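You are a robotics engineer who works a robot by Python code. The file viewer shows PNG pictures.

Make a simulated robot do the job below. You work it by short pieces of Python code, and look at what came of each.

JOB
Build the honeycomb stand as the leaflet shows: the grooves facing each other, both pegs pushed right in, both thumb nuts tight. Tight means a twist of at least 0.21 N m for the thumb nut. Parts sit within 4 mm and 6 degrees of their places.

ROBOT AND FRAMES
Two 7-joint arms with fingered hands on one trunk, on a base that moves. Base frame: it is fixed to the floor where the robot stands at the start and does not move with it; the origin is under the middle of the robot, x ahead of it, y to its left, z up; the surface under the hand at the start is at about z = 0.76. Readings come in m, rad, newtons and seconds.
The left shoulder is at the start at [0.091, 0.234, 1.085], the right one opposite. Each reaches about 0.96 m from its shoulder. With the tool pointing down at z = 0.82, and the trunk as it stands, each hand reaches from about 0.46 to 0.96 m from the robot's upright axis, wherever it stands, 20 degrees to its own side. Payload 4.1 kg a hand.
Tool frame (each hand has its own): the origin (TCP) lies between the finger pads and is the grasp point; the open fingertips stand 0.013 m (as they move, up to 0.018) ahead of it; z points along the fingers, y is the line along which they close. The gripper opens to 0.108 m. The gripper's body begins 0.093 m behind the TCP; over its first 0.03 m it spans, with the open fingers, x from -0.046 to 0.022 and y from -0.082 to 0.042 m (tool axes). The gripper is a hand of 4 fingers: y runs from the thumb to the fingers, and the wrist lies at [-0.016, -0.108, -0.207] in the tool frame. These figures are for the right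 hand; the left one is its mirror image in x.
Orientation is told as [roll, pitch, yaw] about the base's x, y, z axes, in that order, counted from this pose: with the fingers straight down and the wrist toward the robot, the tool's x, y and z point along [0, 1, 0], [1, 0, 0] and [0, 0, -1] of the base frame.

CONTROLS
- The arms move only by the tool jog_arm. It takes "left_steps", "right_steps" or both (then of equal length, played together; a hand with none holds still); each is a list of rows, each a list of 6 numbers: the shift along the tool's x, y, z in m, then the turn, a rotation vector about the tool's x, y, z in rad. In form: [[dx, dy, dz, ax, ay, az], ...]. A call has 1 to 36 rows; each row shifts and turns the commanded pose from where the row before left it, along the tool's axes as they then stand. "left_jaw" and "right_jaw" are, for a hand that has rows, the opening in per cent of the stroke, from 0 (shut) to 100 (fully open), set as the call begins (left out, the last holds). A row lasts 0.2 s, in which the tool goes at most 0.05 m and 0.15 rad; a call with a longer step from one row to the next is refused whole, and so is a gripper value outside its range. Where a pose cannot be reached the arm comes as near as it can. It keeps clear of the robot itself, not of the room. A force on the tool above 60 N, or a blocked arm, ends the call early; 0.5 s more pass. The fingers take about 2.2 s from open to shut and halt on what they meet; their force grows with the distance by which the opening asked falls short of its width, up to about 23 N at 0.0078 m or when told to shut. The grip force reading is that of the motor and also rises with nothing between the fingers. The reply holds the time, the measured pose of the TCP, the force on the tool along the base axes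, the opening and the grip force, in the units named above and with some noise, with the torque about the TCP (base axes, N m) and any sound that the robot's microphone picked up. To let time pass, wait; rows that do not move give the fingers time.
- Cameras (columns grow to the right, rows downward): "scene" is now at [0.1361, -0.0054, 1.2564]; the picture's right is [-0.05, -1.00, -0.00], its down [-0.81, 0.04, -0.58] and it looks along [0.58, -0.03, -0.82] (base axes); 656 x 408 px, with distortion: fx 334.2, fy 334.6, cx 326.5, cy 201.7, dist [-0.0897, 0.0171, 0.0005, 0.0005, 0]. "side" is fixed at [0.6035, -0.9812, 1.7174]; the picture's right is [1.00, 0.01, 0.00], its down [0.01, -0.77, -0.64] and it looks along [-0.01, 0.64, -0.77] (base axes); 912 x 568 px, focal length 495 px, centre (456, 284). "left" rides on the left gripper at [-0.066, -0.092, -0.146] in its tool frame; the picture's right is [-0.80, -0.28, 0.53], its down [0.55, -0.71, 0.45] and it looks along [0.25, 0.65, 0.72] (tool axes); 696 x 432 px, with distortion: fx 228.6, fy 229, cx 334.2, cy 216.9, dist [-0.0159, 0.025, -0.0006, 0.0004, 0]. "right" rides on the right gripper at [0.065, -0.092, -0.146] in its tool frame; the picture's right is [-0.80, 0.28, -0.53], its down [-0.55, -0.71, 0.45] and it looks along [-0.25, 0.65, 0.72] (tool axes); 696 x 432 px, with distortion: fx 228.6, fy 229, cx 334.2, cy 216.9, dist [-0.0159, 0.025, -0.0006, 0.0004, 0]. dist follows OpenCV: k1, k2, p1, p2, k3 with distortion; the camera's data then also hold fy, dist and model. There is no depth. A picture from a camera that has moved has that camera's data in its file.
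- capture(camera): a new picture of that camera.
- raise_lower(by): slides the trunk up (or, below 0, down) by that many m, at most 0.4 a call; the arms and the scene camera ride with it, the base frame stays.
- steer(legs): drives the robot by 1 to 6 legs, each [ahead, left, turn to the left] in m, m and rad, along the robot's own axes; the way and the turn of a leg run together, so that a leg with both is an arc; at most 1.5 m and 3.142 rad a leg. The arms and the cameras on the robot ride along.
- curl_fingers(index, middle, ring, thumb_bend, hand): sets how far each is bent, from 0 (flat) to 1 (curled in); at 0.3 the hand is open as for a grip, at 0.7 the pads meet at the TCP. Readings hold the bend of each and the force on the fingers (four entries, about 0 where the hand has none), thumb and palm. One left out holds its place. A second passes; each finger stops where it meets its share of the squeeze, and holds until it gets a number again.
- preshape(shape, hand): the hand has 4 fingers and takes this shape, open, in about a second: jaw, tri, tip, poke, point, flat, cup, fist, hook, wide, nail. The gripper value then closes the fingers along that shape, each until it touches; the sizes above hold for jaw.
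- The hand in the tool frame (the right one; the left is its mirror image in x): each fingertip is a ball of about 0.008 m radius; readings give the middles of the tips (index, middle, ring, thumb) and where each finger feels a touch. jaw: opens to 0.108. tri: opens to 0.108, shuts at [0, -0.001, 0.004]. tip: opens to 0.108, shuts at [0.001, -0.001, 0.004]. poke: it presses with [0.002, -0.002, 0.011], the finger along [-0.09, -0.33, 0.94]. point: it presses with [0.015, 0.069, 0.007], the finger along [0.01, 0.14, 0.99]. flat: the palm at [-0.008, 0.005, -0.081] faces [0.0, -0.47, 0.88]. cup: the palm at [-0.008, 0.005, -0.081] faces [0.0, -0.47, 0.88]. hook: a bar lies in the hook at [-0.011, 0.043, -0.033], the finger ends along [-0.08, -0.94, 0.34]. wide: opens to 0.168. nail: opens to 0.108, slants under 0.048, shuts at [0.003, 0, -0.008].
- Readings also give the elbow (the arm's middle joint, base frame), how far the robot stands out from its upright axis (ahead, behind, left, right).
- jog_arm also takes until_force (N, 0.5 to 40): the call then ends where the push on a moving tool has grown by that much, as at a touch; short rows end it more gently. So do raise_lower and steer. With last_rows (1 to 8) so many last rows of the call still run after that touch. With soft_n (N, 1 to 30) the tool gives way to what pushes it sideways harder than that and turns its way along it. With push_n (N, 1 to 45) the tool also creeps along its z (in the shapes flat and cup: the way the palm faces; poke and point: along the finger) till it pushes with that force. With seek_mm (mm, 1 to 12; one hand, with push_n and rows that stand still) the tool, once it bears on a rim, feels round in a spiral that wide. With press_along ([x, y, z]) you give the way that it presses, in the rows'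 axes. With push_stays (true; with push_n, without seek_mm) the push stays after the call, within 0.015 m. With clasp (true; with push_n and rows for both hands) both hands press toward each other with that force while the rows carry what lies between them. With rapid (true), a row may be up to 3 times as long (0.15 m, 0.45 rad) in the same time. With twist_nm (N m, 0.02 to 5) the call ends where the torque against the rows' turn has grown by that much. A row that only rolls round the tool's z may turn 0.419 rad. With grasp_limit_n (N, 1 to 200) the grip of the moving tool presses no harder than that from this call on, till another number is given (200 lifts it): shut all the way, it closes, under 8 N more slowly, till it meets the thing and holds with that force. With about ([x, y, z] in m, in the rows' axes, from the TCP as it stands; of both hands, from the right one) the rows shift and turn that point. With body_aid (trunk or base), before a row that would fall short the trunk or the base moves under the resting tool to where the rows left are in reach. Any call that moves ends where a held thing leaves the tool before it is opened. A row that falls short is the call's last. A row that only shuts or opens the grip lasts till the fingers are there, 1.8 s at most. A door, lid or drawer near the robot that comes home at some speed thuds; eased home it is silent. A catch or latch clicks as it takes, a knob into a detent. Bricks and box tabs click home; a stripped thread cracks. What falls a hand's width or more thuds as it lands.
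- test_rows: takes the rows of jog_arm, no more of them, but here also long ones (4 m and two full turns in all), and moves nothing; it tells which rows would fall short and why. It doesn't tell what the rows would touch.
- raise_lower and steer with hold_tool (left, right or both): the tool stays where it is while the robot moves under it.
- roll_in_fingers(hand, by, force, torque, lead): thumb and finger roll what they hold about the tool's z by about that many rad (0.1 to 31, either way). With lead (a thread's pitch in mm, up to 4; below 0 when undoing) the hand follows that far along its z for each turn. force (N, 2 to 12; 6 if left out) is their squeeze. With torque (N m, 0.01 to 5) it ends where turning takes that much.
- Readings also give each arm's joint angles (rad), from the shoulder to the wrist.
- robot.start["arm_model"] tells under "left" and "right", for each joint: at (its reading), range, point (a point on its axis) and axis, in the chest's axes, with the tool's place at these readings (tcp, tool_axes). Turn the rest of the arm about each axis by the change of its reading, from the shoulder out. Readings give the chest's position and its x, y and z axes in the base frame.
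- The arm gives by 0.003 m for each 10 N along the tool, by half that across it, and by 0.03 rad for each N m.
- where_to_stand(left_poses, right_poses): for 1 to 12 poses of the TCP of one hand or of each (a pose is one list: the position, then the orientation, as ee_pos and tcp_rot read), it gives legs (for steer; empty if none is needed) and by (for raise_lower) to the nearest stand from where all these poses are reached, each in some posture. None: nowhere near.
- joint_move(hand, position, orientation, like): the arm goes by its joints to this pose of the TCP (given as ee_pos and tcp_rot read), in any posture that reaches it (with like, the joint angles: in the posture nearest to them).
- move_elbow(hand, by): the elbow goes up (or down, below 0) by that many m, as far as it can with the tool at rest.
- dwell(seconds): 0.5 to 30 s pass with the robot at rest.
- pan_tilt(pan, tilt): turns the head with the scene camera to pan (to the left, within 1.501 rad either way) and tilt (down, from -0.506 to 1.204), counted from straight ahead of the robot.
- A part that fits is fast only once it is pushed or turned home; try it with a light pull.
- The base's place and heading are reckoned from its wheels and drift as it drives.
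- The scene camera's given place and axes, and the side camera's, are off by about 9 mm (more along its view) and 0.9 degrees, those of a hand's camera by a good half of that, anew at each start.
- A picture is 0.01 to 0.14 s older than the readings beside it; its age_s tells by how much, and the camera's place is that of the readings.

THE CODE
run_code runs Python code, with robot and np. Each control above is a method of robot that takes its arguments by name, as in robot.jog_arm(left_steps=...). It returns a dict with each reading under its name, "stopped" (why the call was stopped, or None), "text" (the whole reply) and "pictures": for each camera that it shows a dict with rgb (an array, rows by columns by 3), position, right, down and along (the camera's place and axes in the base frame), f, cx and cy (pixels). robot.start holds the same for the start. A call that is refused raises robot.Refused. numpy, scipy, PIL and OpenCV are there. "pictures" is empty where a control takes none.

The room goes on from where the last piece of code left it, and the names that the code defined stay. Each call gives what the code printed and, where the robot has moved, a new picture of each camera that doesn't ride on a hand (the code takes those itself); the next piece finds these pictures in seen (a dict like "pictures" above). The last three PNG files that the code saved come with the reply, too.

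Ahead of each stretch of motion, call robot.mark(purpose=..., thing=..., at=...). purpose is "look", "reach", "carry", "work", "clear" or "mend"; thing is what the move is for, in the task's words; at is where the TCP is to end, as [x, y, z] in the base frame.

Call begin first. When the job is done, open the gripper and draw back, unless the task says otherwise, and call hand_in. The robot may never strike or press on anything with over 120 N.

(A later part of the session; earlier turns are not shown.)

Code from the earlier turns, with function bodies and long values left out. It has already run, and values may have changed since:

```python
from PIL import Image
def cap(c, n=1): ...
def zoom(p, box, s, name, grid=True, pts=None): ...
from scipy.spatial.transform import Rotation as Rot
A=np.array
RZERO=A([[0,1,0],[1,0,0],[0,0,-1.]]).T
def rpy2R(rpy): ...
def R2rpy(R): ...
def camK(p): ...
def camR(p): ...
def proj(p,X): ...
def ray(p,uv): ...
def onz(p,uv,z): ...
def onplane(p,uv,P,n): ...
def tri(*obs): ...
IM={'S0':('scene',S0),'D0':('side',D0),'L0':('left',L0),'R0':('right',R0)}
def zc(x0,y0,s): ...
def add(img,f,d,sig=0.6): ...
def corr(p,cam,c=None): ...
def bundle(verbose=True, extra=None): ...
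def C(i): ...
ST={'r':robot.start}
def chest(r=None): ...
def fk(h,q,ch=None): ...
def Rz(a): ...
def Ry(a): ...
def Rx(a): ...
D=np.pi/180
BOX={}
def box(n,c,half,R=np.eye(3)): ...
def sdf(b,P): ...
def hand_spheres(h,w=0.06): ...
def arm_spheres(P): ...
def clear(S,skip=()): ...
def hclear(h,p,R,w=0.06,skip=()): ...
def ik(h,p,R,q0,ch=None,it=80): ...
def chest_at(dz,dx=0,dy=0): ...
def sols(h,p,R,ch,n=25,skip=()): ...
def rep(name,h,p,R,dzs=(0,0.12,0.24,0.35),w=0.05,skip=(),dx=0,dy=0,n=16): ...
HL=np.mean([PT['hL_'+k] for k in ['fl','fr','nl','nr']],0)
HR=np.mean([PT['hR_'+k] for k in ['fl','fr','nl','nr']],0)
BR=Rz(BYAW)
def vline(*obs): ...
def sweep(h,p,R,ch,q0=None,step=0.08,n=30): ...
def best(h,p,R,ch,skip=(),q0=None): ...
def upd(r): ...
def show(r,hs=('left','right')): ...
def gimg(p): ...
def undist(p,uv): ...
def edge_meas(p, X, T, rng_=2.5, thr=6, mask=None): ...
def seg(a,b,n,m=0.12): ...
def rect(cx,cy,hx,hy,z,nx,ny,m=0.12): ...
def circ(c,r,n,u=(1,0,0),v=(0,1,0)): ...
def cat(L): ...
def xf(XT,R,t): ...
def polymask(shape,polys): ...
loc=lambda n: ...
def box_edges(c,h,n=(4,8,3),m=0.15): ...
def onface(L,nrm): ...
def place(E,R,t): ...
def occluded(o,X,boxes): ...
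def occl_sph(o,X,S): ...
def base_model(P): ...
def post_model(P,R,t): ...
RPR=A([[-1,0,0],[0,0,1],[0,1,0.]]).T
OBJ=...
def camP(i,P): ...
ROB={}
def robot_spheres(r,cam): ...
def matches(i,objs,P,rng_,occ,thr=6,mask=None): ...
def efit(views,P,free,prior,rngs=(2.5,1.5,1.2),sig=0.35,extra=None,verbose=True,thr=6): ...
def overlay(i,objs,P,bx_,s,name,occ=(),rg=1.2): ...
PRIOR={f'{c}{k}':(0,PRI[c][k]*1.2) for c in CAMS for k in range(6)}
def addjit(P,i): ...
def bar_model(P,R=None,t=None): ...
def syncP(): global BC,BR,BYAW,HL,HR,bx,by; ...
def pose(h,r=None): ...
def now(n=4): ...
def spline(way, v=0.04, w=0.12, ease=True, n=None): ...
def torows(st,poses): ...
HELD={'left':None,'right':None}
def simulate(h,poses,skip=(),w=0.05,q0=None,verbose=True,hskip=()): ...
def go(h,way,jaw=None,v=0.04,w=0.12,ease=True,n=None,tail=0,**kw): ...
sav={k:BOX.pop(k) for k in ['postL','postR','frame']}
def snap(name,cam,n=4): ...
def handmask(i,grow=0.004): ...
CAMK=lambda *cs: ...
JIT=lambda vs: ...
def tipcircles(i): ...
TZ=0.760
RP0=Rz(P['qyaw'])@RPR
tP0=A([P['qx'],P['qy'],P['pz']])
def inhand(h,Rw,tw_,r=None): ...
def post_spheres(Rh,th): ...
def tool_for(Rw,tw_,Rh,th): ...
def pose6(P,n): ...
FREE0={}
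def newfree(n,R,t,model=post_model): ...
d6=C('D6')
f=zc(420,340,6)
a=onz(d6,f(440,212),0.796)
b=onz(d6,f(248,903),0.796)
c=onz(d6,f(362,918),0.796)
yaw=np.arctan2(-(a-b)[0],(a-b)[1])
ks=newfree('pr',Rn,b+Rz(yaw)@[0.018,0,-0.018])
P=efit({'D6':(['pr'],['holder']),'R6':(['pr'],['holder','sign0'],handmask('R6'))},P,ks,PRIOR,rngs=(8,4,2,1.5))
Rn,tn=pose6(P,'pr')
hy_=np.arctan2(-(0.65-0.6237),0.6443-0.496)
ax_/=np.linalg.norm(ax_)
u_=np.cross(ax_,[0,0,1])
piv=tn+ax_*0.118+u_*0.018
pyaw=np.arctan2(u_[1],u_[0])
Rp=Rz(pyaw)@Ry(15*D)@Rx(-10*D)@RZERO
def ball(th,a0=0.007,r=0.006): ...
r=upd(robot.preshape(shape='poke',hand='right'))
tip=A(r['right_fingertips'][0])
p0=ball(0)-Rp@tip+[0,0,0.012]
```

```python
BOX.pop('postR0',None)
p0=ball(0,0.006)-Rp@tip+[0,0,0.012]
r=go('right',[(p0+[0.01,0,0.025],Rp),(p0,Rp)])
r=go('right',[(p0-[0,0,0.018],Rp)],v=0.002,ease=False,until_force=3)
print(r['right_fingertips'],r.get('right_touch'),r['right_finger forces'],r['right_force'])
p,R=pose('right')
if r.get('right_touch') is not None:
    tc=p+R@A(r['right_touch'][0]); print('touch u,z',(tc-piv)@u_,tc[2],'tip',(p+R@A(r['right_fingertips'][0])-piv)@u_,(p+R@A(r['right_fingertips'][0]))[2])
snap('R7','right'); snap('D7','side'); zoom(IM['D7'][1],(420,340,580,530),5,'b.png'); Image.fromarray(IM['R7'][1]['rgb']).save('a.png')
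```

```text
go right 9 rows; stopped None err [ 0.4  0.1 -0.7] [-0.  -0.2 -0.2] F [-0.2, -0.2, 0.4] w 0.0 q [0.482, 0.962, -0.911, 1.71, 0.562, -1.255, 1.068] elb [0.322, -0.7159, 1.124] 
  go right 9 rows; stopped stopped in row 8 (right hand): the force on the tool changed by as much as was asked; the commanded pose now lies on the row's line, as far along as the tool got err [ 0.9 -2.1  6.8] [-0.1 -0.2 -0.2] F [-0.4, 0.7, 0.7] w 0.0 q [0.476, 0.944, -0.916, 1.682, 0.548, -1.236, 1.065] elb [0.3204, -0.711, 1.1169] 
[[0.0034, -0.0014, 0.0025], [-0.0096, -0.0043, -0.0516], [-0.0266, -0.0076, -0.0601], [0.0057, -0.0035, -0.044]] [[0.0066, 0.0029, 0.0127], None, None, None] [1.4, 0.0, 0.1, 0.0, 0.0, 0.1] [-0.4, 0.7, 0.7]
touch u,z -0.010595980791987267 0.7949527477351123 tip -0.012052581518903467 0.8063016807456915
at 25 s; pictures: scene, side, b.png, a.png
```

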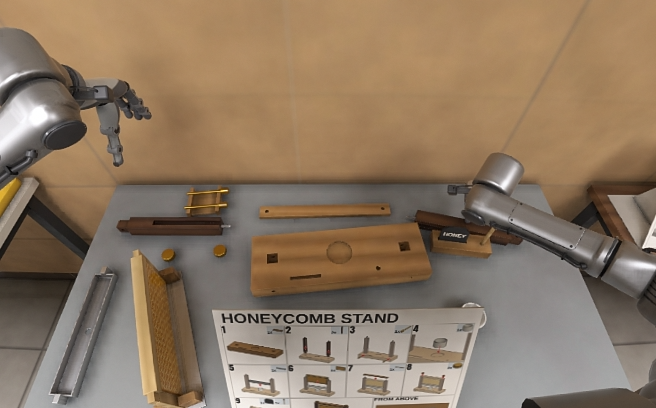

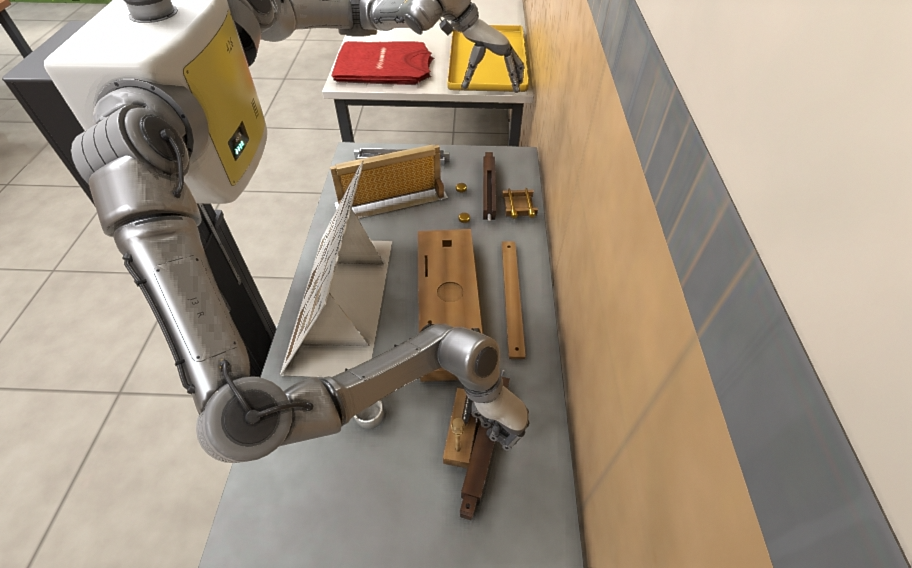

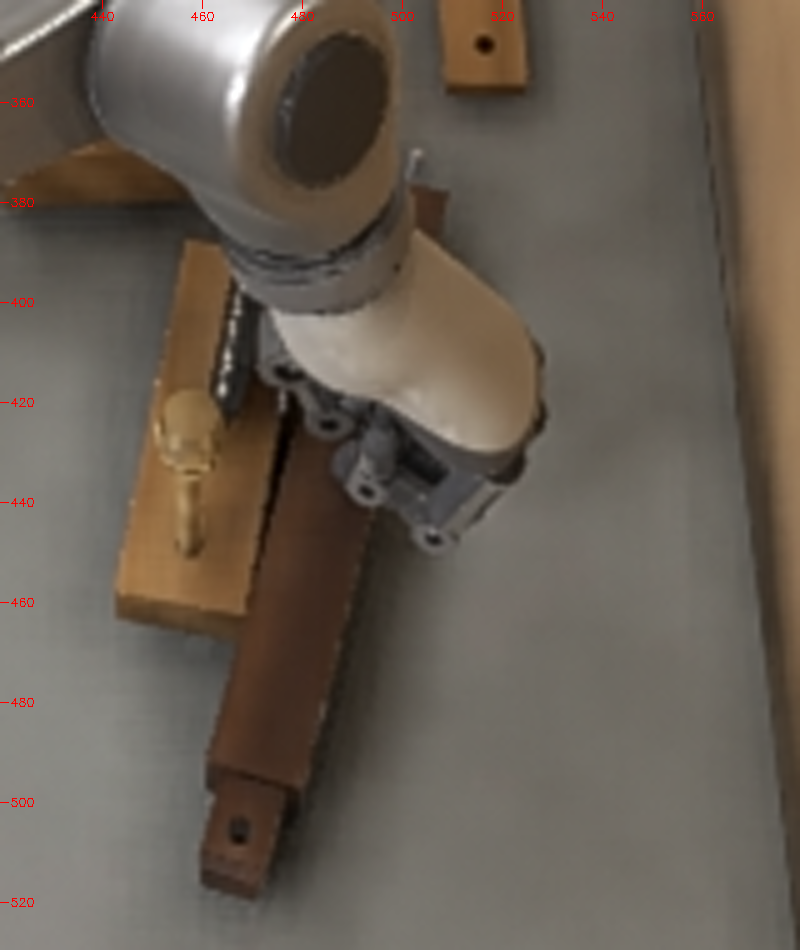

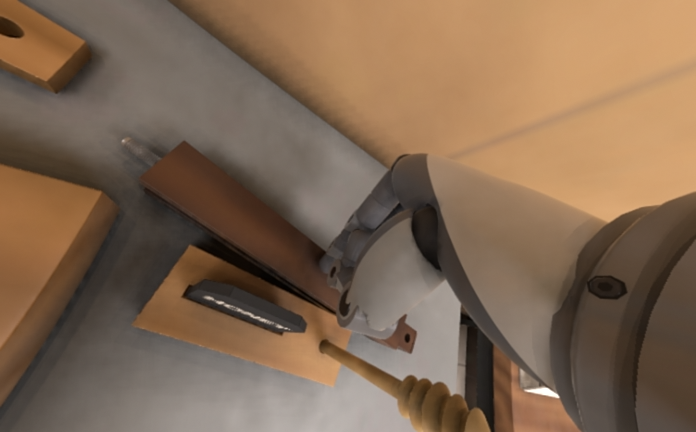

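```python
p_t,R_t=pose('right'); a0=0.0106
def arcp(th,a=a0,dep=0.0025):
    bu=-a; bz=0.036-dep
    d=u_*(bu*np.cos(th)+bz*np.sin(th)+a0)+A([0,0,-bu*np.sin(th)+bz*np.cos(th)-0.036])
    return p_t+d
way=[(arcp(0),Rp)]+[(arcp(t*D),Rp) for t in (10,20,30,38)]
r=go('right',way,v=0.003,ease=False,tail=2)
print(r['right_fingertips'][0],r.get('right_touch'),r['right_finger forces'],r['right_mean force'])
snap('R8','right'); snap('D8','side'); zoom(IM['D8'][1],(420,340,580,530),5,'b.png'); Image.fromarray(IM['R8'][1]['rgb']).save('a.png')
```

```text
go right 11 rows; stopped None err [0.6 2.1 0.2] [0.4 0.1 0.4] F [1.7, -0.2, 3.3] w 0.0 q [0.518, 0.918, -0.916, 1.593, 0.586, -1.204, 1.007] elb [0.3351, -0.7035, 1.1171] 
[0.0018, 0.0041, 0.0039] [[0.0042, 0.0051, 0.0116], None, None, None] [3.2, 0.0, 0.0, 0.0, 0.0, 0.1] [1.12, 0.07, 3.36]
at 28 s; pictures: scene, side, b.png, a.png
```

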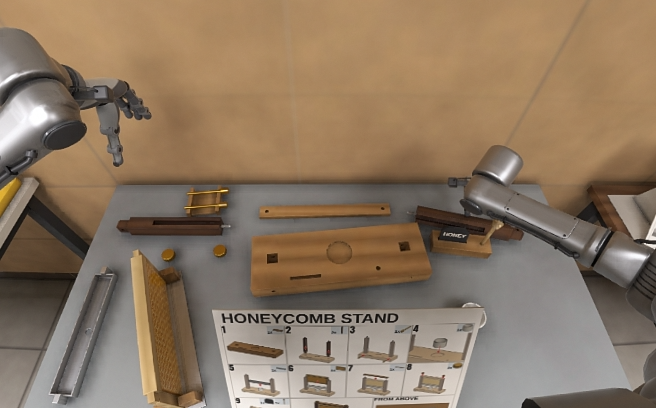

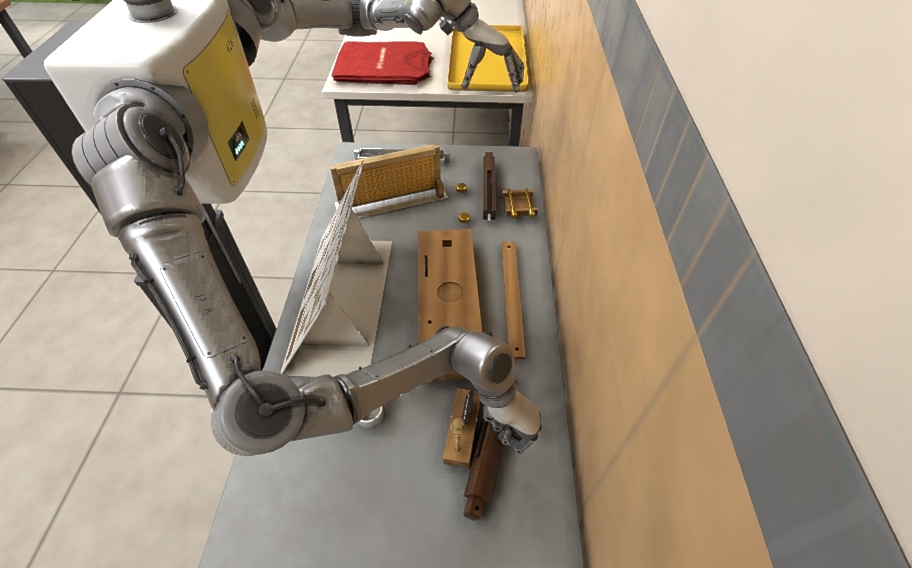

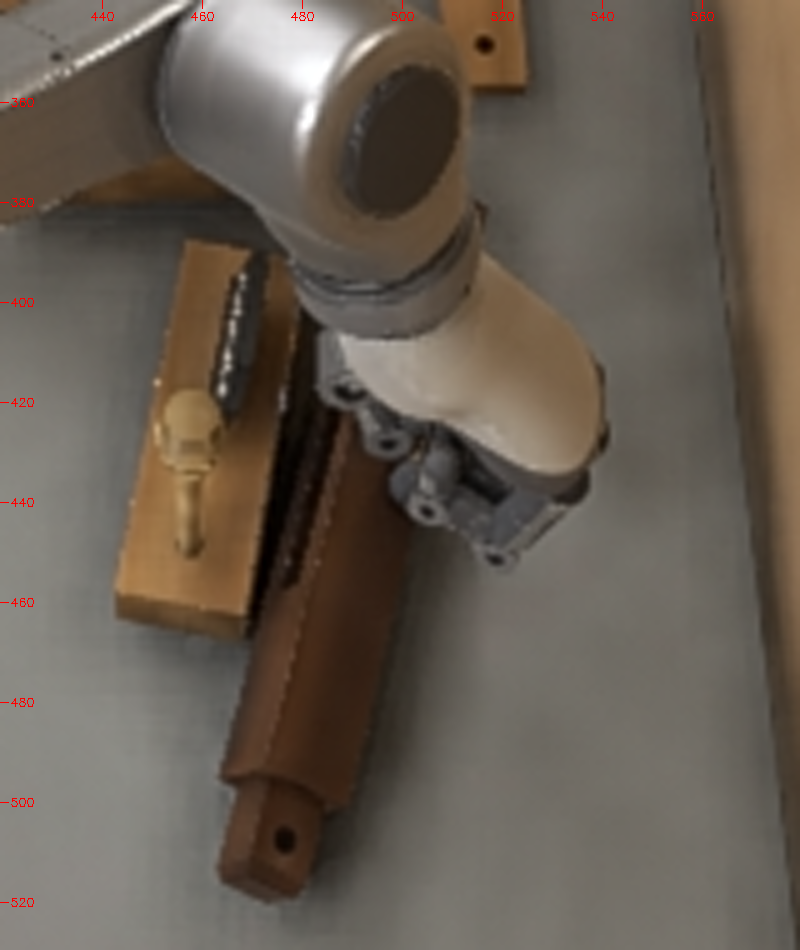

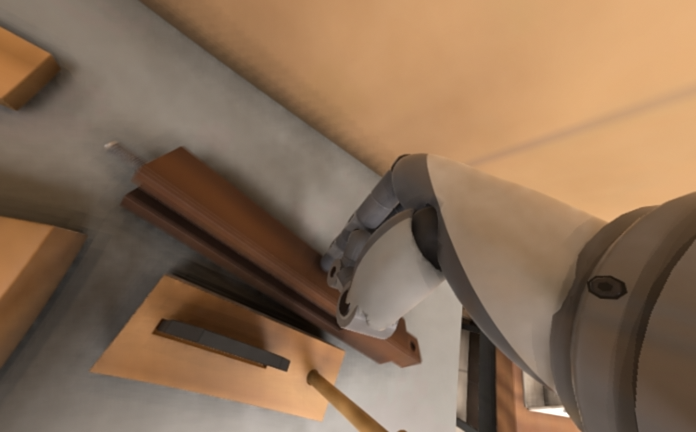

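```python
way=[(arcp(48*D),Rp),(arcp(58*D,dep=0.002),Rp),(arcp(70*D,dep=-0.003),Rp)]
pe=arcp(70*D,dep=-0.003)
way+=[(pe+u_*0.012+[0,0,0.002],Rp)]
r=go('right',way,v=0.004,ease=False)
r=go('right',[(pe+u_*0.018+[0,0,0.02],Rp),(pe+u_*0.005+[0,0,0.075],Rp)],v=0.025)
snap('R9','right'); snap('D9','side'); zoom(IM['D9'][1],(420,340,580,530),5,'b.png'); Image.fromarray(IM['R9'][1]['rgb']).save('a.png')
```

```text
go right 9 rows; stopped None err [-0.1  0.3 -0.6] [-0.1  0.2 -0.1] F [0.3, -1.0, 0.1] w 0.0 q [0.576, 0.866, -0.927, 1.445, 0.611, -1.162, 0.948] elb [0.3628, -0.6847, 1.1128] 
  go right 6 rows; stopped None err [-1.5 -0.5 -1. ] [-0.1 -0.1 -0.2] F [-0.3, -0.4, 0.4] w 0.0 q [0.595, 0.977, -0.876, 1.649, 0.679, -1.299, 0.976] elb [0.352, -0.7138, 1.1468]
at 32 s; pictures: scene, side, b.png, a.png
```

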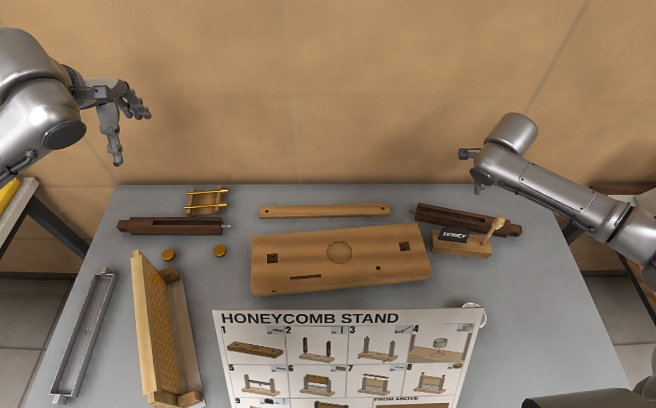

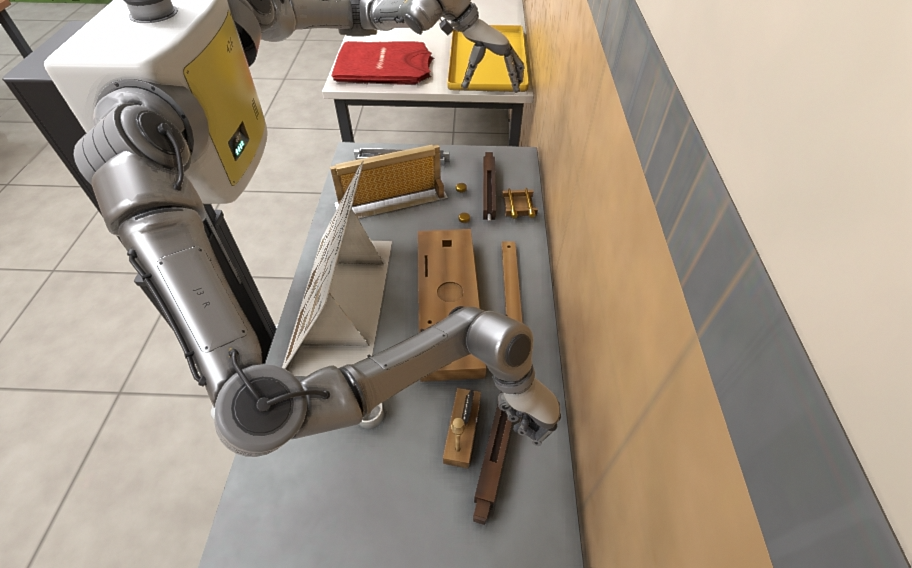

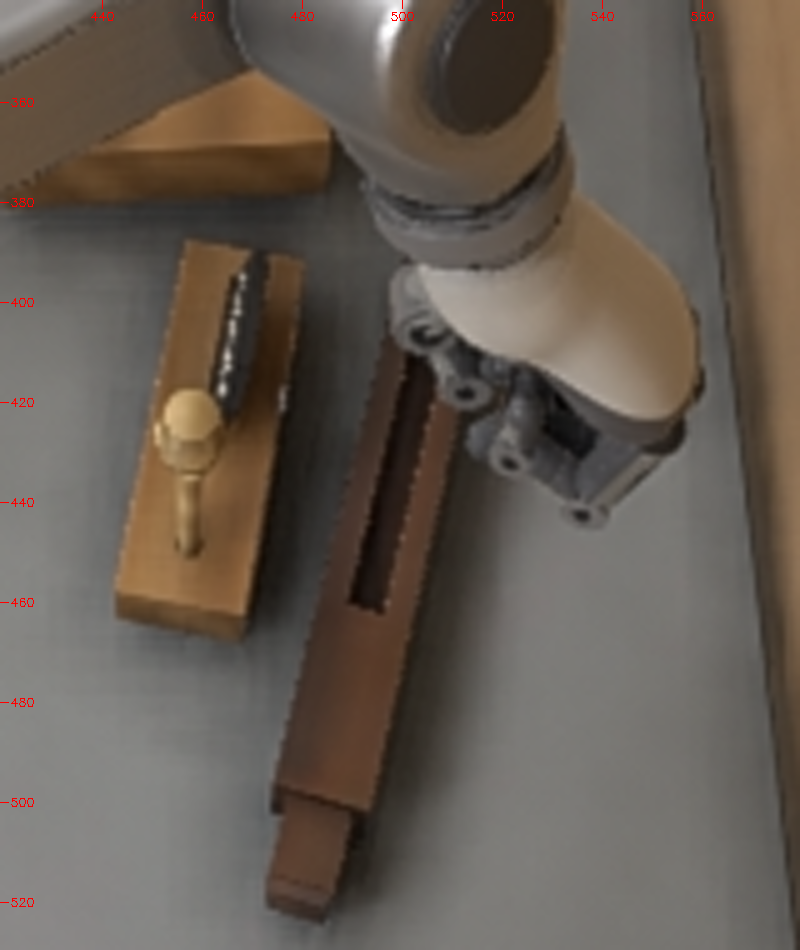

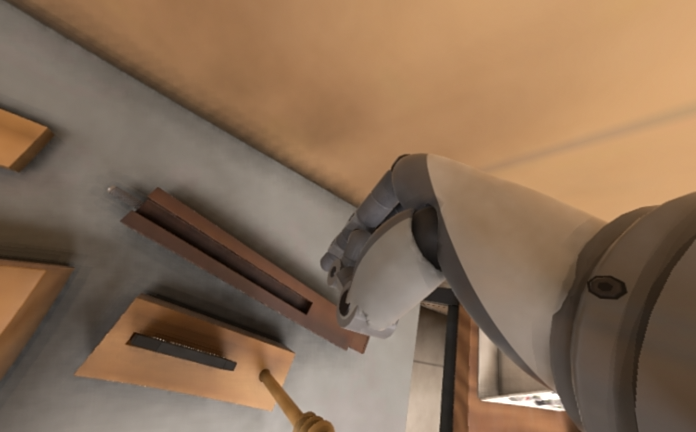

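```python
ks=newfree('pr2',Rz(pyaw)@RPR,tn+u_*0.036)
P=efit({'D9':(['pr2'],['holder']),'R9':(['pr2'],['holder','sign0'],handmask('R9'))},P,ks,PRIOR,rngs=(8,4,2,1.5))
Rn,tn=pose6(P,'pr2'); print(Rn,tn); pyaw=np.arctan2(-Rn[0,2],Rn[1,2]); print(pyaw/D)
for tl in [15,22,30]:
  for dz in [0.25,0.15]:
    Rf=BR@Rx((90-tl)*D)@RZERO; pf=HL+[0,0,0.118]; ch=chest_at(dz,0.079,-0.189)
    print('tilt',tl,'dz',dz)
    for seed in ([0.8,0.64,-1.57,1.94,-0.27,-0.72,2.47],[0.9,0.64,-1.7,1.94,2.7,0.72,-0.4]):
        for qq in sweep('right',pf,Rf,ch,seed)[::2]:
            Pj=fk('right',qq,ch)[2]; c=clear(arm_spheres(Pj))
            if c[0]>0.015: print('    ',np.round(qq,2),np.round(Pj[3],2),c)
```

```text
{'D9': (45, 0.35), 'R9': (50, 0.44)}
pr2_x=0.6526(0.1) pr2_y=-0.7152(0.2) pr2_z=0.7845(0.6) pr2_a=0.0575(5.2) pr2_b=0.2886(8.4) pr2_c=-0.0245(1.6)
[[-0.9142  0.2837  0.2895]
 [ 0.2843 -0.0602  0.9568]
 [ 0.2889  0.957  -0.0256]] [ 0.6526 -0.7152  0.7845]
-16.83487709511392
tilt 15 dz 0.25
     [ 1.6   0.11 -2.53  1.93  2.49  1.45  0.92] [ 0.54 -0.34  1.3 ] (0.059, 'easel')
     [ 1.52  0.27 -2.39  1.95  2.41  1.31  0.77] [ 0.55 -0.4   1.29] (0.059, 'easel')
     [ 1.41  0.4  -2.23  1.96  2.36  1.16  0.62] [ 0.55 -0.46  1.26] (0.059, 'easel')
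     [ 1.28  0.51 -2.06  1.97  2.34  1.    0.47] [ 0.53 -0.51  1.23] (0.059, 'easel')
     [ 1.15  0.59 -1.88  1.98  2.34  0.85  0.32] [ 0.51 -0.55  1.2 ] (0.059, 'easel')
     [ 1.01  0.64 -1.7   1.97  2.38  0.71  0.16] [ 0.48 -0.58  1.16] (0.059, 'easel')
     [ 0.88  0.67 -1.53  1.96  2.46  0.58 -0.01] [ 0.45 -0.6   1.13] (0.059, 'easel')
     [ 0.76  0.67 -1.38  1.94  2.57  0.47 -0.21] [ 0.42 -0.61  1.11] (0.053, 'easel')
     [ 0.67  0.66 -1.25  1.92  2.72  0.38 -0.42] [ 0.4  -0.61  1.08] (0.042, 'easel')
tilt 15 dz 0.15
     [ 0.66  0.69 -1.35  1.95 -0.67 -0.42  2.94] [ 0.39 -0.62  0.98] (0.056, 'easel')
     [ 0.57  0.65 -1.26  1.97 -0.51 -0.4   2.7 ] [ 0.37 -0.62  0.96] (0.049, 'easel')
     [ 0.49  0.61 -1.18  2.   -0.35 -0.41  2.46] [ 0.34 -0.61  0.94] (0.04, 'easel')
     [ 0.41  0.56 -1.1   2.03 -0.18 -0.43  2.22] [ 0.32 -0.6   0.92] (0.025, 'easel')
     [ 1.89  0.09 -2.54  2.16  2.61  1.53  1.04] [ 0.53 -0.3   1.3 ] (0.059, 'easel')
     [ 1.8   0.26 -2.42  2.17  2.55  1.4   0.86] [ 0.55 -0.37  1.29] (0.059, 'easel')
     [ 1.7   0.41 -2.28  2.18  2.51  1.25  0.7 ] [ 0.55 -0.43  1.27] (0.059, 'easel')
     [ 1.58  0.54 -2.12  2.19  2.51  1.11  0.53] [ 0.55 -0.49  1.24] (0.059, 'easel')
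     [ 1.44  0.64 -1.96  2.19  2.54  0.98  0.37] [ 0.54 -0.54  1.21] (0.059, 'easel')
     [ 1.3   0.7  -1.79  2.18  2.59  0.85  0.2 ] [ 0.52 -0.57  1.17] (0.059, 'easel')
     [ 1.16  0.74 -1.62  2.17  2.68  0.74  0.01] [ 0.5  -0.6   1.13] (0.059, 'easel')
     [ 1.03  0.76 -1.46  2.15  2.79  0.64 -0.18] [ 0.48 -0.62  1.1 ] (0.059, 'easel')
tilt 22 dz 0.25
     [ 0.56  0.61 -1.35  1.74 -0.79 -0.34  2.91] [ 0.36 -0.6   1.05] (0.021, 'easel')
     [ 1.66  0.12 -2.5   1.98  2.59  1.37  0.83] [ 0.54 -0.34  1.32] (0.049, 'easel')
     [ 1.57  0.27 -2.36  1.99  2.53  1.24  0.66] [ 0.55 -0.4   1.31] (0.049, 'easel')
     [ 1.46  0.41 -2.21  2.    2.5   1.1   0.49] [ 0.55 -0.46  1.28] (0.049, 'easel')
     [ 1.34  0.52 -2.04  2.01  2.51  0.96  0.32] [ 0.54 -0.51  1.25] (0.049, 'easel')
     [ 1.21  0.6  -1.87  2.01  2.54  0.83  0.15] [ 0.52 -0.55  1.22] (0.049, 'easel')
     [ 1.07  0.65 -1.7   2.    2.6   0.71 -0.04] [ 0.49 -0.57  1.19] (0.049, 'easel')
     [ 0.95  0.67 -1.54  1.98  2.7   0.61 -0.23] [ 0.47 -0.59  1.15] (0.049, 'easel')
     [ 0.83  0.67 -1.39  1.96  2.82  0.52 -0.44] [ 0.44 -0.61  1.13] (0.049, 'easel')
tilt 22 dz 0.15
     [ 0.87  0.74 -1.56  2.01 -0.58 -0.58  2.97] [ 0.44 -0.62  1.04] (0.049, 'easel')
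     [ 0.75  0.71 -1.43  2.03 -0.45 -0.56  2.74] [ 0.41 -0.62  1.01] (0.049, 'easel')
     [ 0.64  0.67 -1.31  2.06 -0.31 -0.56  2.51] [ 0.39 -0.62  0.98] (0.045, 'easel')
     [ 0.54  0.62 -1.2   2.08 -0.17 -0.57  2.27] [ 0.36 -0.61  0.95] (0.036, 'easel')
     [ 0.45  0.55 -1.09  2.11 -0.03 -0.61  2.03] [ 0.33 -0.59  0.92] (0.021, 'easel')
     [ 1.97  0.06 -2.54  2.18  2.7   1.45  1.01] [ 0.52 -0.28  1.33] (0.049, 'easel')
     [ 1.89  0.23 -2.42  2.19  2.66  1.33  0.83] [ 0.54 -0.35  1.32] (0.049, 'easel')
     [ 1.78  0.38 -2.28  2.2   2.65  1.21  0.64] [ 0.55 -0.41  1.3 ] (0.049, 'easel')
     [ 1.67  0.51 -2.13  2.2   2.66  1.08  0.46] [ 0.55 -0.47  1.28] (0.049, 'easel')
     [ 1.54  0.62 -1.98  2.2   2.71  0.96  0.27] [ 0.54 -0.52  1.24] (0.049, 'easel')
     [ 1.4   0.69 -1.81  2.19  2.77  0.86  0.08] [ 0.53 -0.56  1.2 ] (0.049, 'easel')
     [ 1.26  0.74 -1.65  2.18  2.86  0.77 -0.11] [ 0.51 -0.58  1.16] (0.049, 'easel')
tilt 30 dz 0.25
     [ 0.81  0.66 -1.63  1.83 -0.63 -0.56  2.93] [ 0.43 -0.6   1.11] (0.044, 'easel')
     [ 0.69  0.64 -1.49  1.85 -0.52 -0.52  2.69] [ 0.4  -0.61  1.08] (0.03, 'easel')
     [ 1.76  0.06 -2.51  2.01  2.73  1.3   0.8 ] [ 0.54 -0.31  1.35] (0.044, 'easel')
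     [ 1.67  0.22 -2.37  2.02  2.7   1.19  0.6 ] [ 0.55 -0.37  1.34] (0.044, 'easel')
     [ 1.57  0.36 -2.22  2.03  2.69  1.08  0.41] [ 0.55 -0.43  1.32] (0.044, 'easel')
     [ 1.45  0.48 -2.07  2.03  2.7   0.97  0.22] [ 0.55 -0.48  1.29] (0.044, 'easel')
     [ 1.32  0.56 -1.91  2.03  2.75  0.86  0.02] [ 0.53 -0.52  1.25] (0.044, 'easel')
     [ 1.19  0.62 -1.75  2.02  2.82  0.77 -0.18] [ 0.51 -0.56  1.22] (0.044, 'easel')
tilt 30 dz 0.15
     [ 1.11  0.75 -1.76  2.08 -0.45 -0.72  2.98] [ 0.49 -0.61  1.11] (0.044, 'easel')
     [ 0.96  0.74 -1.61  2.1  -0.35 -0.71  2.76] [ 0.46 -0.62  1.07] (0.044, 'easel')
     [ 0.83  0.71 -1.47  2.12 -0.24 -0.71  2.54] [ 0.44 -0.62  1.03] (0.044, 'easel')
     [ 0.7   0.67 -1.33  2.14 -0.12 -0.73  2.31] [ 0.41 -0.61  0.99] (0.04, 'easel')
     [ 0.58  0.6  -1.19  2.16 -0.01 -0.77  2.09] [ 0.38 -0.6   0.95] (0.031, 'easel')
     [ 2.08  0.01 -2.53  2.2   2.82  1.35  1.  ] [ 0.5  -0.25  1.36] (0.044, 'easel')
     [ 1.99  0.18 -2.42  2.21  2.8   1.25  0.8 ] [ 0.52 -0.32  1.35] (0.044, 'easel')
     [ 1.89  0.34 -2.29  2.21  2.81  1.15  0.6 ] [ 0.54 -0.38  1.34] (0.044, 'easel')
     [ 1.78  0.47 -2.15  2.21  2.84  1.05  0.39] [ 0.55 -0.44  1.31] (0.044, 'easel')
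at 32 s; pictures: none, as the robot has not moved
```

```python
d9=C('D9'); f=zc(420,340,5)
a=onz(d9,f(275,793),0.796); b=onz(d9,f(372,810),0.796); g=onz(d9,f(369,610),0.796); r9=C('R9'); e=(onz(r9,(159,187),0.796)+onz(r9,(134,210),0.796))/2
print(a,b,g,e); c=(a+b)/2; pyaw=np.arctan2(-(e-c)[0],(e-c)[1]); print(pyaw/D)
ks=newfree('pr2',Rz(pyaw)@RPR,A([c[0],c[1],0.778]))
V={'D9':(['pr2'],['holder']),'R9':(['pr2'],['holder','sign0'],handmask('R9'))}
P=efit(V,P,['pr2_x','pr2_y','pr2_c']+JIT(['R9']),PRIOR,rngs=(3,2,1.5))
Rn,tn=pose6(P,'pr2'); pyaw=np.arctan2(-Rn[0,2],Rn[1,2]); print(tn,pyaw/D)
overlay('R9',['pr2'],P,(100,160,400,380),4,'a.png')
TL=22*D
Rg=Rz(pyaw)@Rx(-TL)@RZERO; pg=tn+Rn@[0,0.003,0.122]
print(pg,[np.round(pg+Rg@t,3) for t in [[0.009,0.024,0.004],[-0.01,0.024,0.004],[-0.028,0.024,0],[0,-0.024,0.003]]])
simulate('right',spline([pose('right'),(pg+[0,0.01,0.05],Rg),(pg,Rg)]),w=0.06)
for dz in [0.15,0.2]:
    ch=chest_at(dz,0.079,-0.189); Rf=BR@Rx(-68*D)@RZERO
    for qq in sweep('left',HR+[0,0,0.12],Rf,ch,[0.88,0.36,-1.48,1.89,-0.17,-0.99,2.5])[::2]:
        BOX['postL']=sav['postL']; Pj=fk('left',qq,ch)[2]; c=clear(arm_spheres(Pj),('postL0',)); BOX.pop('postL')
        if c[0]>-0.01: print(dz,'    ',np.round(qq,2),np.round(Pj[3],2),c)
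```

```text
[ 0.6342 -0.711   0.796 ] [ 0.6686 -0.7164  0.796 ] [ 0.6702 -0.6451  0.796 ] [ 0.7211 -0.4745  0.796 ]
-16.261601248496785
{'D9': (55, 0.11), 'R9': (56, 0.25)}
pr2_x=0.6505(0.1) pr2_y=-0.7129(0.2) pr2_c=0.0185(1.1)
[ 0.6505 -0.7129  0.778 ] -15.204171939761409
[ 0.6825 -0.5951  0.781 ] [array([ 0.707, -0.595,  0.774]), array([ 0.703, -0.612,  0.781]), array([ 0.699, -0.626,  0.791]), array([ 0.659, -0.59 ,  0.778])]
right rows 7 arm (0.064, 'dipper0', 6) hand (0.001, 'holder', 6) held (9,) bad [] marg 0.64 q [ 0.47  0.84 -1.06  1.58  0.1  -1.25  1.23] elb [ 0.326 -0.684  1.085]
0.15      [ 1.    0.4  -1.61  1.84 -0.43 -0.89  2.97] [0.49 0.11 1.03] (0.025, 'postL')
0.15      [ 0.84  0.37 -1.46  1.84 -0.39 -0.85  2.74] [0.45 0.12 0.98] (-0.007, 'comb0')
0.2      [ 0.83  0.36 -1.54  1.72 -0.54 -0.77  2.9 ] [0.45 0.11 1.02] (0.034, 'comb0')
0.2      [ 0.68  0.32 -1.39  1.72 -0.49 -0.72  2.67] [0.41 0.11 0.98] (-0.007, 'comb0')
at 32 s; pictures: a.png
```

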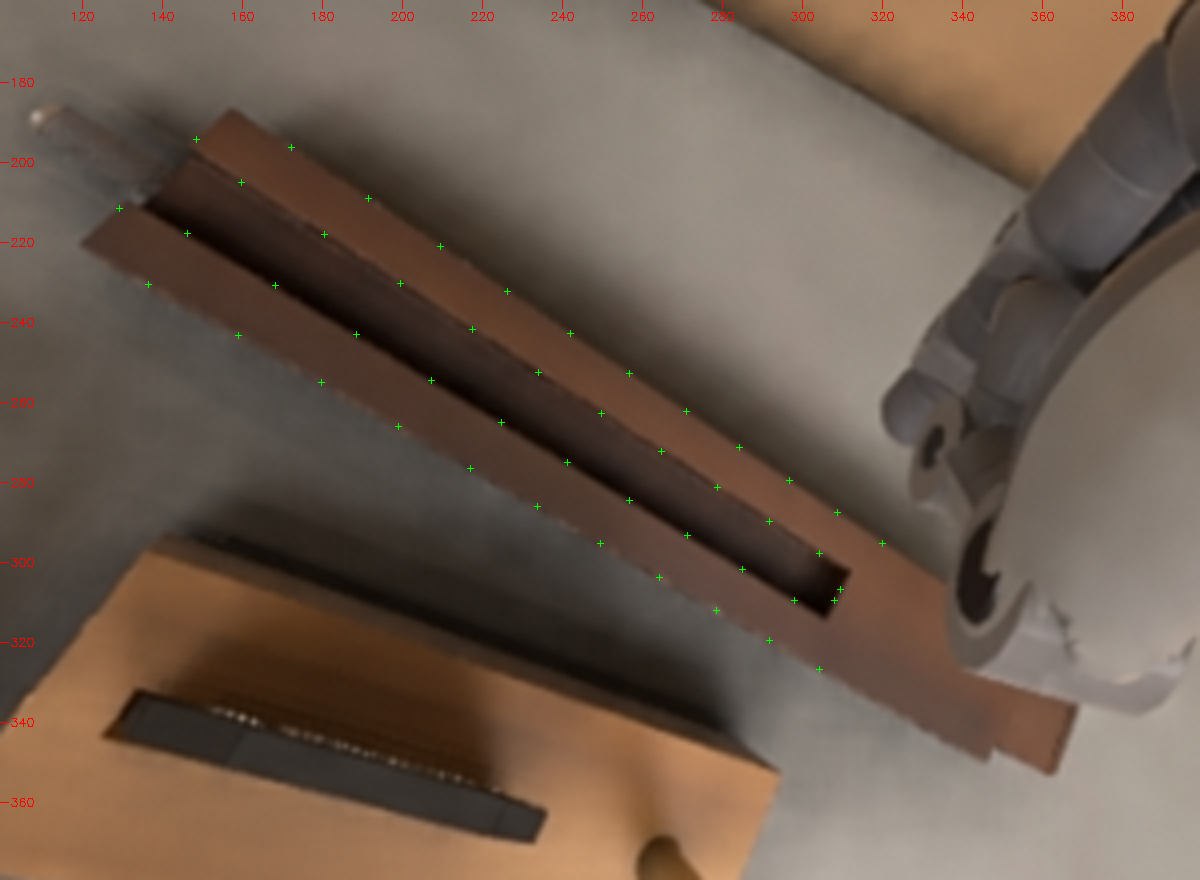

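```python
def fing(h,r=None):
    r=r or ST['r']; print('   tips',r[h+'_fingertips'],'\n   touch',r.get(h+'_touch'),'ff',r[h+'_finger forces'],'w',r[h+'_gripper_width'],'g',r[h+'_grasp_force'],'F',r.get(h+'_mean force',r[h+'_force']),'T',r[h+'_ft_torque'])
robot.mark(purpose='mend',thing='right post',at=list(pg))
r=upd(robot.preshape(shape='jaw',hand='right'))
r=go('right',[(pg+[0.004,0.005,0.062],Rg)],jaw=46,v=0.02,w=0.09); fing('right')
r=go('right',[(pg,Rg)],v=0.02)
r=upd(robot.jog_arm(right_steps=[[0]*6],right_jaw=0,grasp_limit_n=10)); fing('right')
snap('R10','right')
p,R=pose('right')
r=go('right',[(p+[0,0,0.006],R)],v=0.002,ease=False,tail=3); fing('right')
snap('R11','right')
Image.fromarray(IM['R11'][1]['rgb']).save('a.png')
```

```text
go right 6 rows; stopped None err [-0.5  0.2  1.3] [ 0.2 -0.2  0.3] F [-0.5, 0.6, -0.1] w 0.0456 q [0.492, 0.911, -1.004, 1.752, 0.169, -1.379, 1.185] elb [0.3294, -0.7041, 1.1081] 
   tips [[0.0077, 0.031, 0.0038], [-0.0101, 0.0319, 0.0036], [-0.0277, 0.0327, 0.0], [-0.0022, -0.0281, 0.0036]] 
   touch None ff [0.0, 0.0, 0.0, 0.2, 0.0, 0.0] w 0.0456 g 0.0 F [-0.5, 0.6, -0.1] T [0.02, 0.01, 0.01]
  go right 6 rows; stopped None err [ 0.1 -0.3  0.4] [-0.1  0.3 -0.1] F [0.8, -0.3, 0.1] w 0.0486 q [0.459, 0.841, -1.052, 1.587, 0.096, -1.262, 1.229] elb [0.3218, -0.6825, 1.0854] 
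   tips [[0.0077, 0.0241, 0.0039], [-0.0101, 0.0234, 0.0038], [-0.0273, 0.0228, 0.0004], [-0.0013, -0.0235, 0.0032]] 
   touch [[0.0077, 0.019, 0.0033], [-0.0098, 0.0183, 0.0039], [-0.0269, 0.0176, -0.0001], [-0.0013, -0.0178, 0.0036]] ff [5.2, 2.7, 2.1, 0.1, 9.5, 0.0] w 0.0311 g 10.0 F [0.08, 0.12, 0.39] T [0.02, 0.02, 0.01]
  go right 7 rows; stopped None err [-0.8 -1.2 -1.3] [0. 0. 0.] F [-0.4, 0.8, -1.4] w 0.03 q [0.461, 0.85, -1.047, 1.602, 0.103, -1.271, 1.223] elb [0.3234, -0.6903, 1.0862] 
   tips [[0.0077, 0.0241, 0.0039], [-0.0101, 0.0234, 0.0038], [-0.0273, 0.0228, 0.0004], [-0.0025, -0.0241, 0.0025]] 
   touch [[0.0081, 0.0184, 0.0039], [-0.0097, 0.0181, 0.0047], [-0.0269, 0.0168, -0.0001], [-0.0019, -0.0181, 0.0028]] ff [5.3, 2.5, 1.8, 0.0, 9.5, 0.0] w 0.03 g 10.1 F [-0.08, 0.32, -2.28] T [0.01, 0.0, 0.02]
at 40 s; pictures: scene, side, a.png
```

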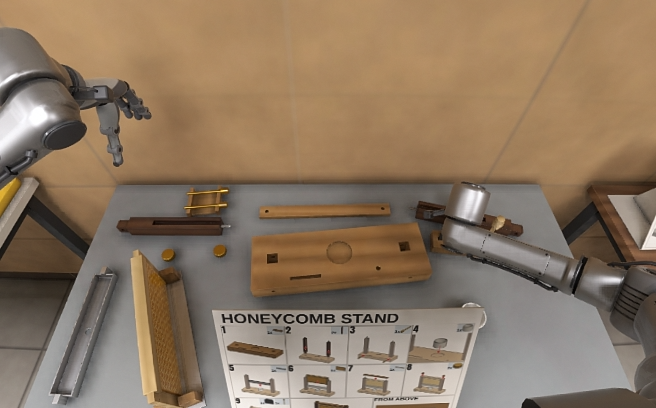

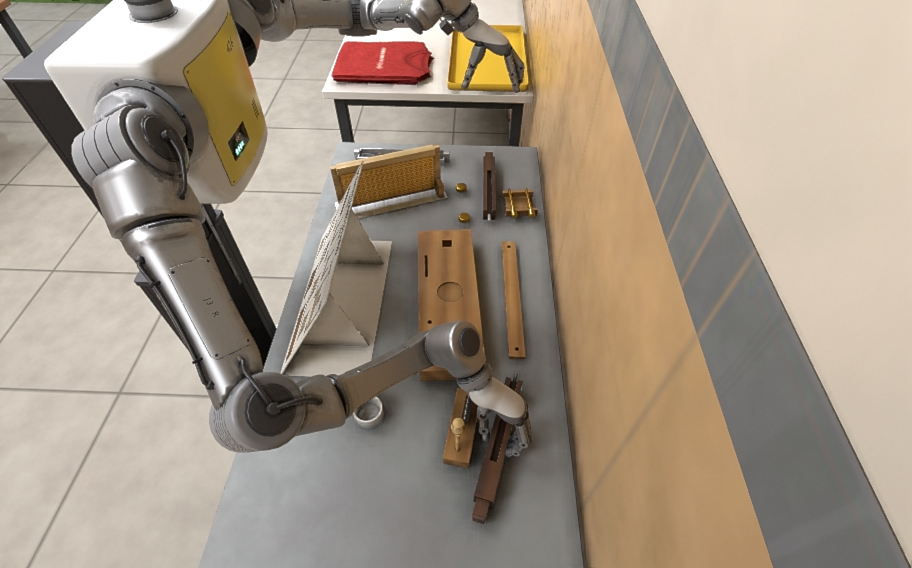

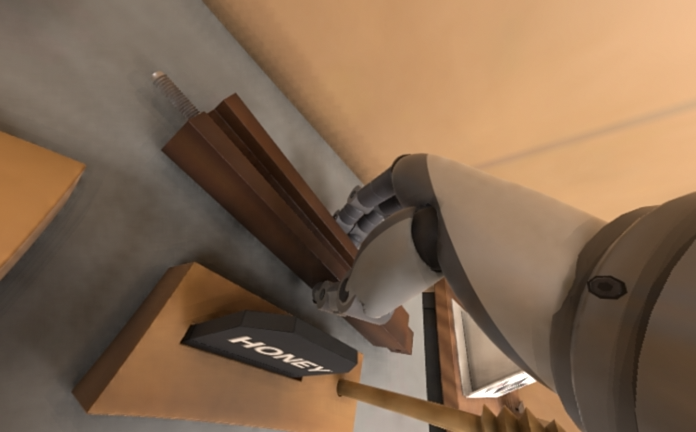

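```python
def fit_inhand(i,Rh,th,model=post_model,rngs=(4,2,1.2),occ=(),others=(),verbose=False,thr=6):
    global P
    h=IM[i][0]; p,R=pose(h,ROB[i]); ks=newfree('tmp',R@Rh,p+R@th,model)
    V={i:(['tmp'],list(occ),handmask(i))}
    for o in others: V[o]=(['tmp'],list(occ))
    P=efit(V,P,ks,PRIOR,rngs=rngs,verbose=verbose,thr=thr)
    Rw,tw_=pose6(P,'tmp'); R2,t2=R.T@Rw,R.T@(tw_-p)
    print(i,'in-hand change deg',np.round(Rot.from_matrix(R2@Rh.T).as_rotvec()/D,2),'TCP in obj',np.round(-R2.T@t2*1e3,1),'world t',tw_,'axis',Rw[:,2])
    return R2,t2
Rh,th=inhand('right',Rn,tn,ROB['R10'])
Rh,th=fit_inhand('R10',Rh,th); Rh,th=fit_inhand('R11',Rh,th)
p,R=pose('right')
r=go('right',[(p+[0.002,0,0.012],R)],v=0.004,ease=False,tail=4); fing('right')
snap('R12','right'); Rh,th=fit_inhand('R12',Rh,th)
overlay('R12',['tmp'],P,(130,40,450,380),3,'a.png')
```

```text
R10 in-hand change deg [ 0.   -0.05  1.82] TCP in obj [  0.4   3.3 120.9] world t [ 0.6482 -0.7111  0.7786] axis [ 0.2905  0.9569 -0.0008]
R11 in-hand change deg [-1.    0.04 -0.21] TCP in obj [  0.8   3.9 119.4] world t [ 0.6494 -0.7113  0.7826] axis [0.281  0.9597 0.0003]
  go right 8 rows; stopped None err [ 1.2  1.7 -0.5] [0. 0. 0.] F [0.4, 0.6, -2.2] w 0.0304 q [0.468, 0.86, -1.035, 1.63, 0.119, -1.293, 1.211] elb [0.327, -0.692, 1.0887] 
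   tips [[0.0077, 0.0241, 0.0039], [-0.0101, 0.0234, 0.0038], [-0.0273, 0.0228, 0.0004], [-0.0008, -0.024, 0.0035]] 
   touch [[0.0079, 0.0174, 0.0034], [-0.0103, 0.0178, 0.004], [-0.0274, 0.0169, -0.0003], [-0.0021, -0.0177, 0.0032]] ff [5.4, 2.6, 1.7, 0.1, 9.7, 0.0] w 0.0304 g 9.9 F [-0.11, 0.14, -2.01] T [0.0, -0.01, 0.01]
R12 in-hand change deg [0.18 0.01 0.33] TCP in obj [ -0.5   2.7 121.3] world t [ 0.6501 -0.7109  0.7952] axis [0.2871 0.9579 0.0005]
at 42 s; pictures: scene, side, a.png
```

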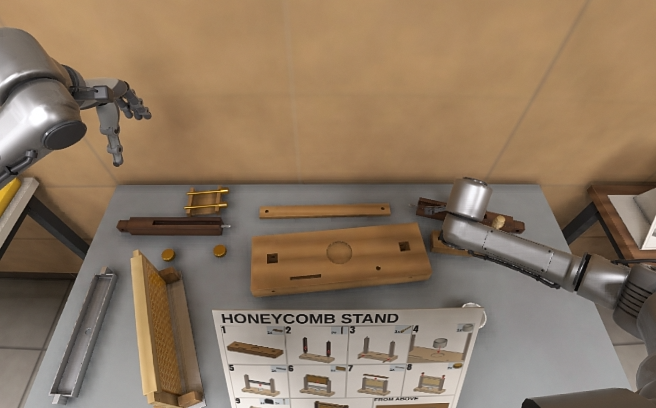

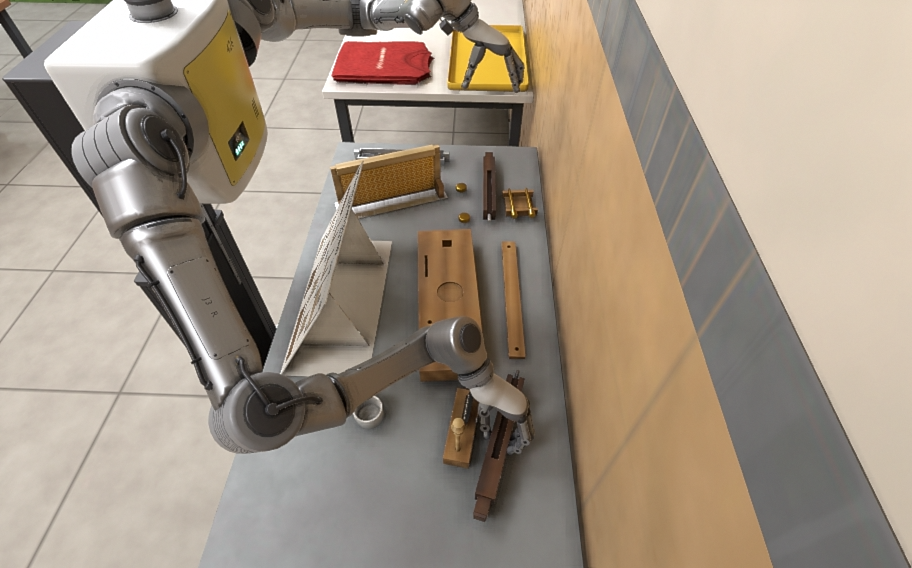

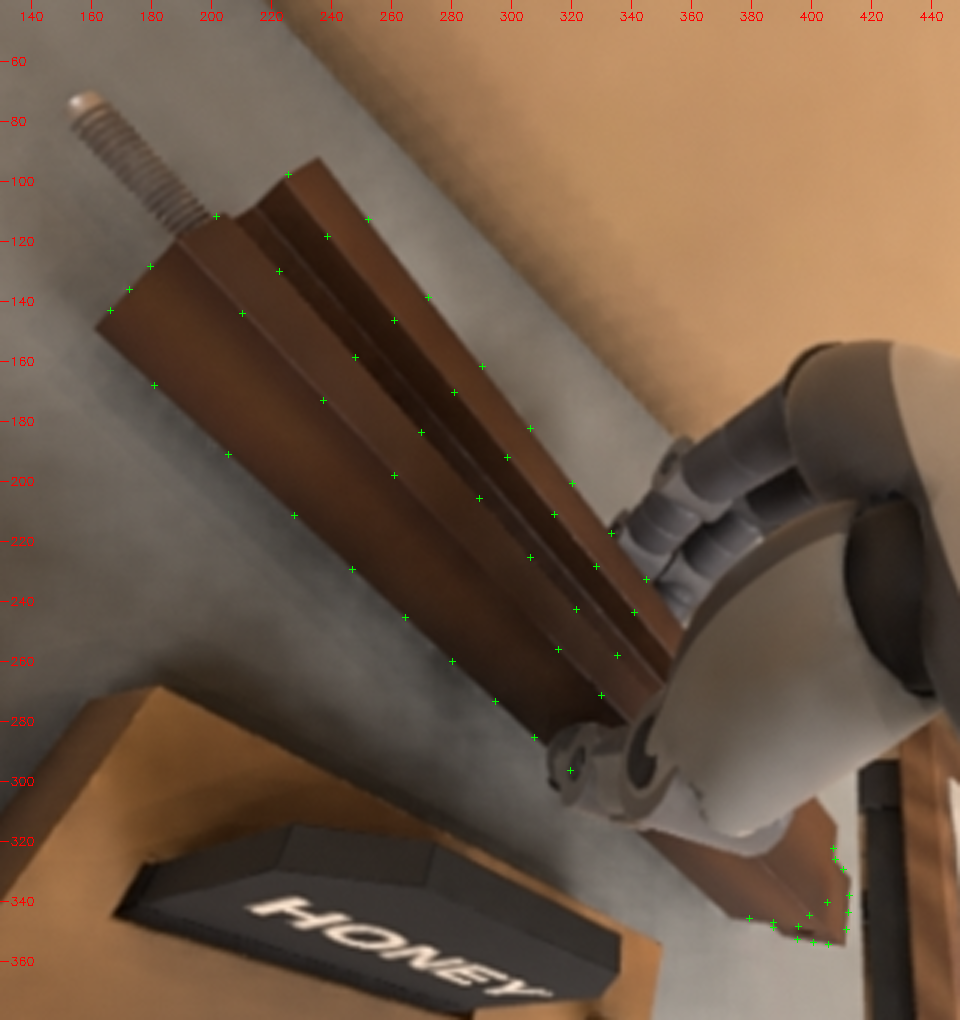

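```python
ps=[robot.capture(camera='right')['pictures']['right'] for _ in range(6)]
print(A([q['position'] for q in ps])); print(A([q['along'] for q in ps])); print(pose('right')[0])
for h in ['left','right']:
    for i in IM:
        if IM[i][0]==h and i in ROB:
            p,R=pose(h,ROB[i]); q=IM[i][1]; print(i,R.T@(q['position']-p),Rot.from_matrix(R.T@camR(q)).as_rotvec())
```

```text
[[ 0.6269 -0.4603  0.9088]
 [ 0.6269 -0.4603  0.9088]
 [ 0.6269 -0.4603  0.9088]
 [ 0.6269 -0.4603  0.9088]
 [ 0.6269 -0.4603  0.9088]
 [ 0.6269 -0.4603  0.9088]]
[[ 0.4922 -0.655  -0.5734]
 [ 0.4922 -0.655  -0.5734]
 [ 0.4922 -0.655  -0.5734]
 [ 0.4922 -0.655  -0.5734]
 [ 0.4922 -0.655  -0.5734]
 [ 0.4922 -0.655  -0.5734]]
[ 0.6853 -0.5948  0.798 ]
R3 [ 0.0639 -0.0916 -0.1449] [-0.6001  0.84    2.4677]
R4 [ 0.0644 -0.0914 -0.1453] [-0.5995  0.8409  2.4661]
R5 [ 0.0651 -0.0921 -0.1447] [-0.5958  0.843   2.4702]
R6 [ 0.0634 -0.0914 -0.1454] [-0.5959  0.8428  2.4686]
R7 [ 0.0662 -0.0911 -0.145 ] [-0.5949  0.8411  2.466 ]
R8 [ 0.0647 -0.0915 -0.1465] [-0.5992  0.8384  2.47  ]
R9 [ 0.0632 -0.0916 -0.1462] [-0.6007  0.8392  2.4647]
R10 [ 0.0649 -0.0917 -0.1448] [-0.5986  0.8403  2.4669]
R11 [ 0.0661 -0.0912 -0.1451] [-0.597   0.8416  2.4647]
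R12 [ 0.0643 -0.092  -0.1455] [-0.5985  0.8389  2.4679]
at 42 s; pictures: none, as the robot has not moved
```

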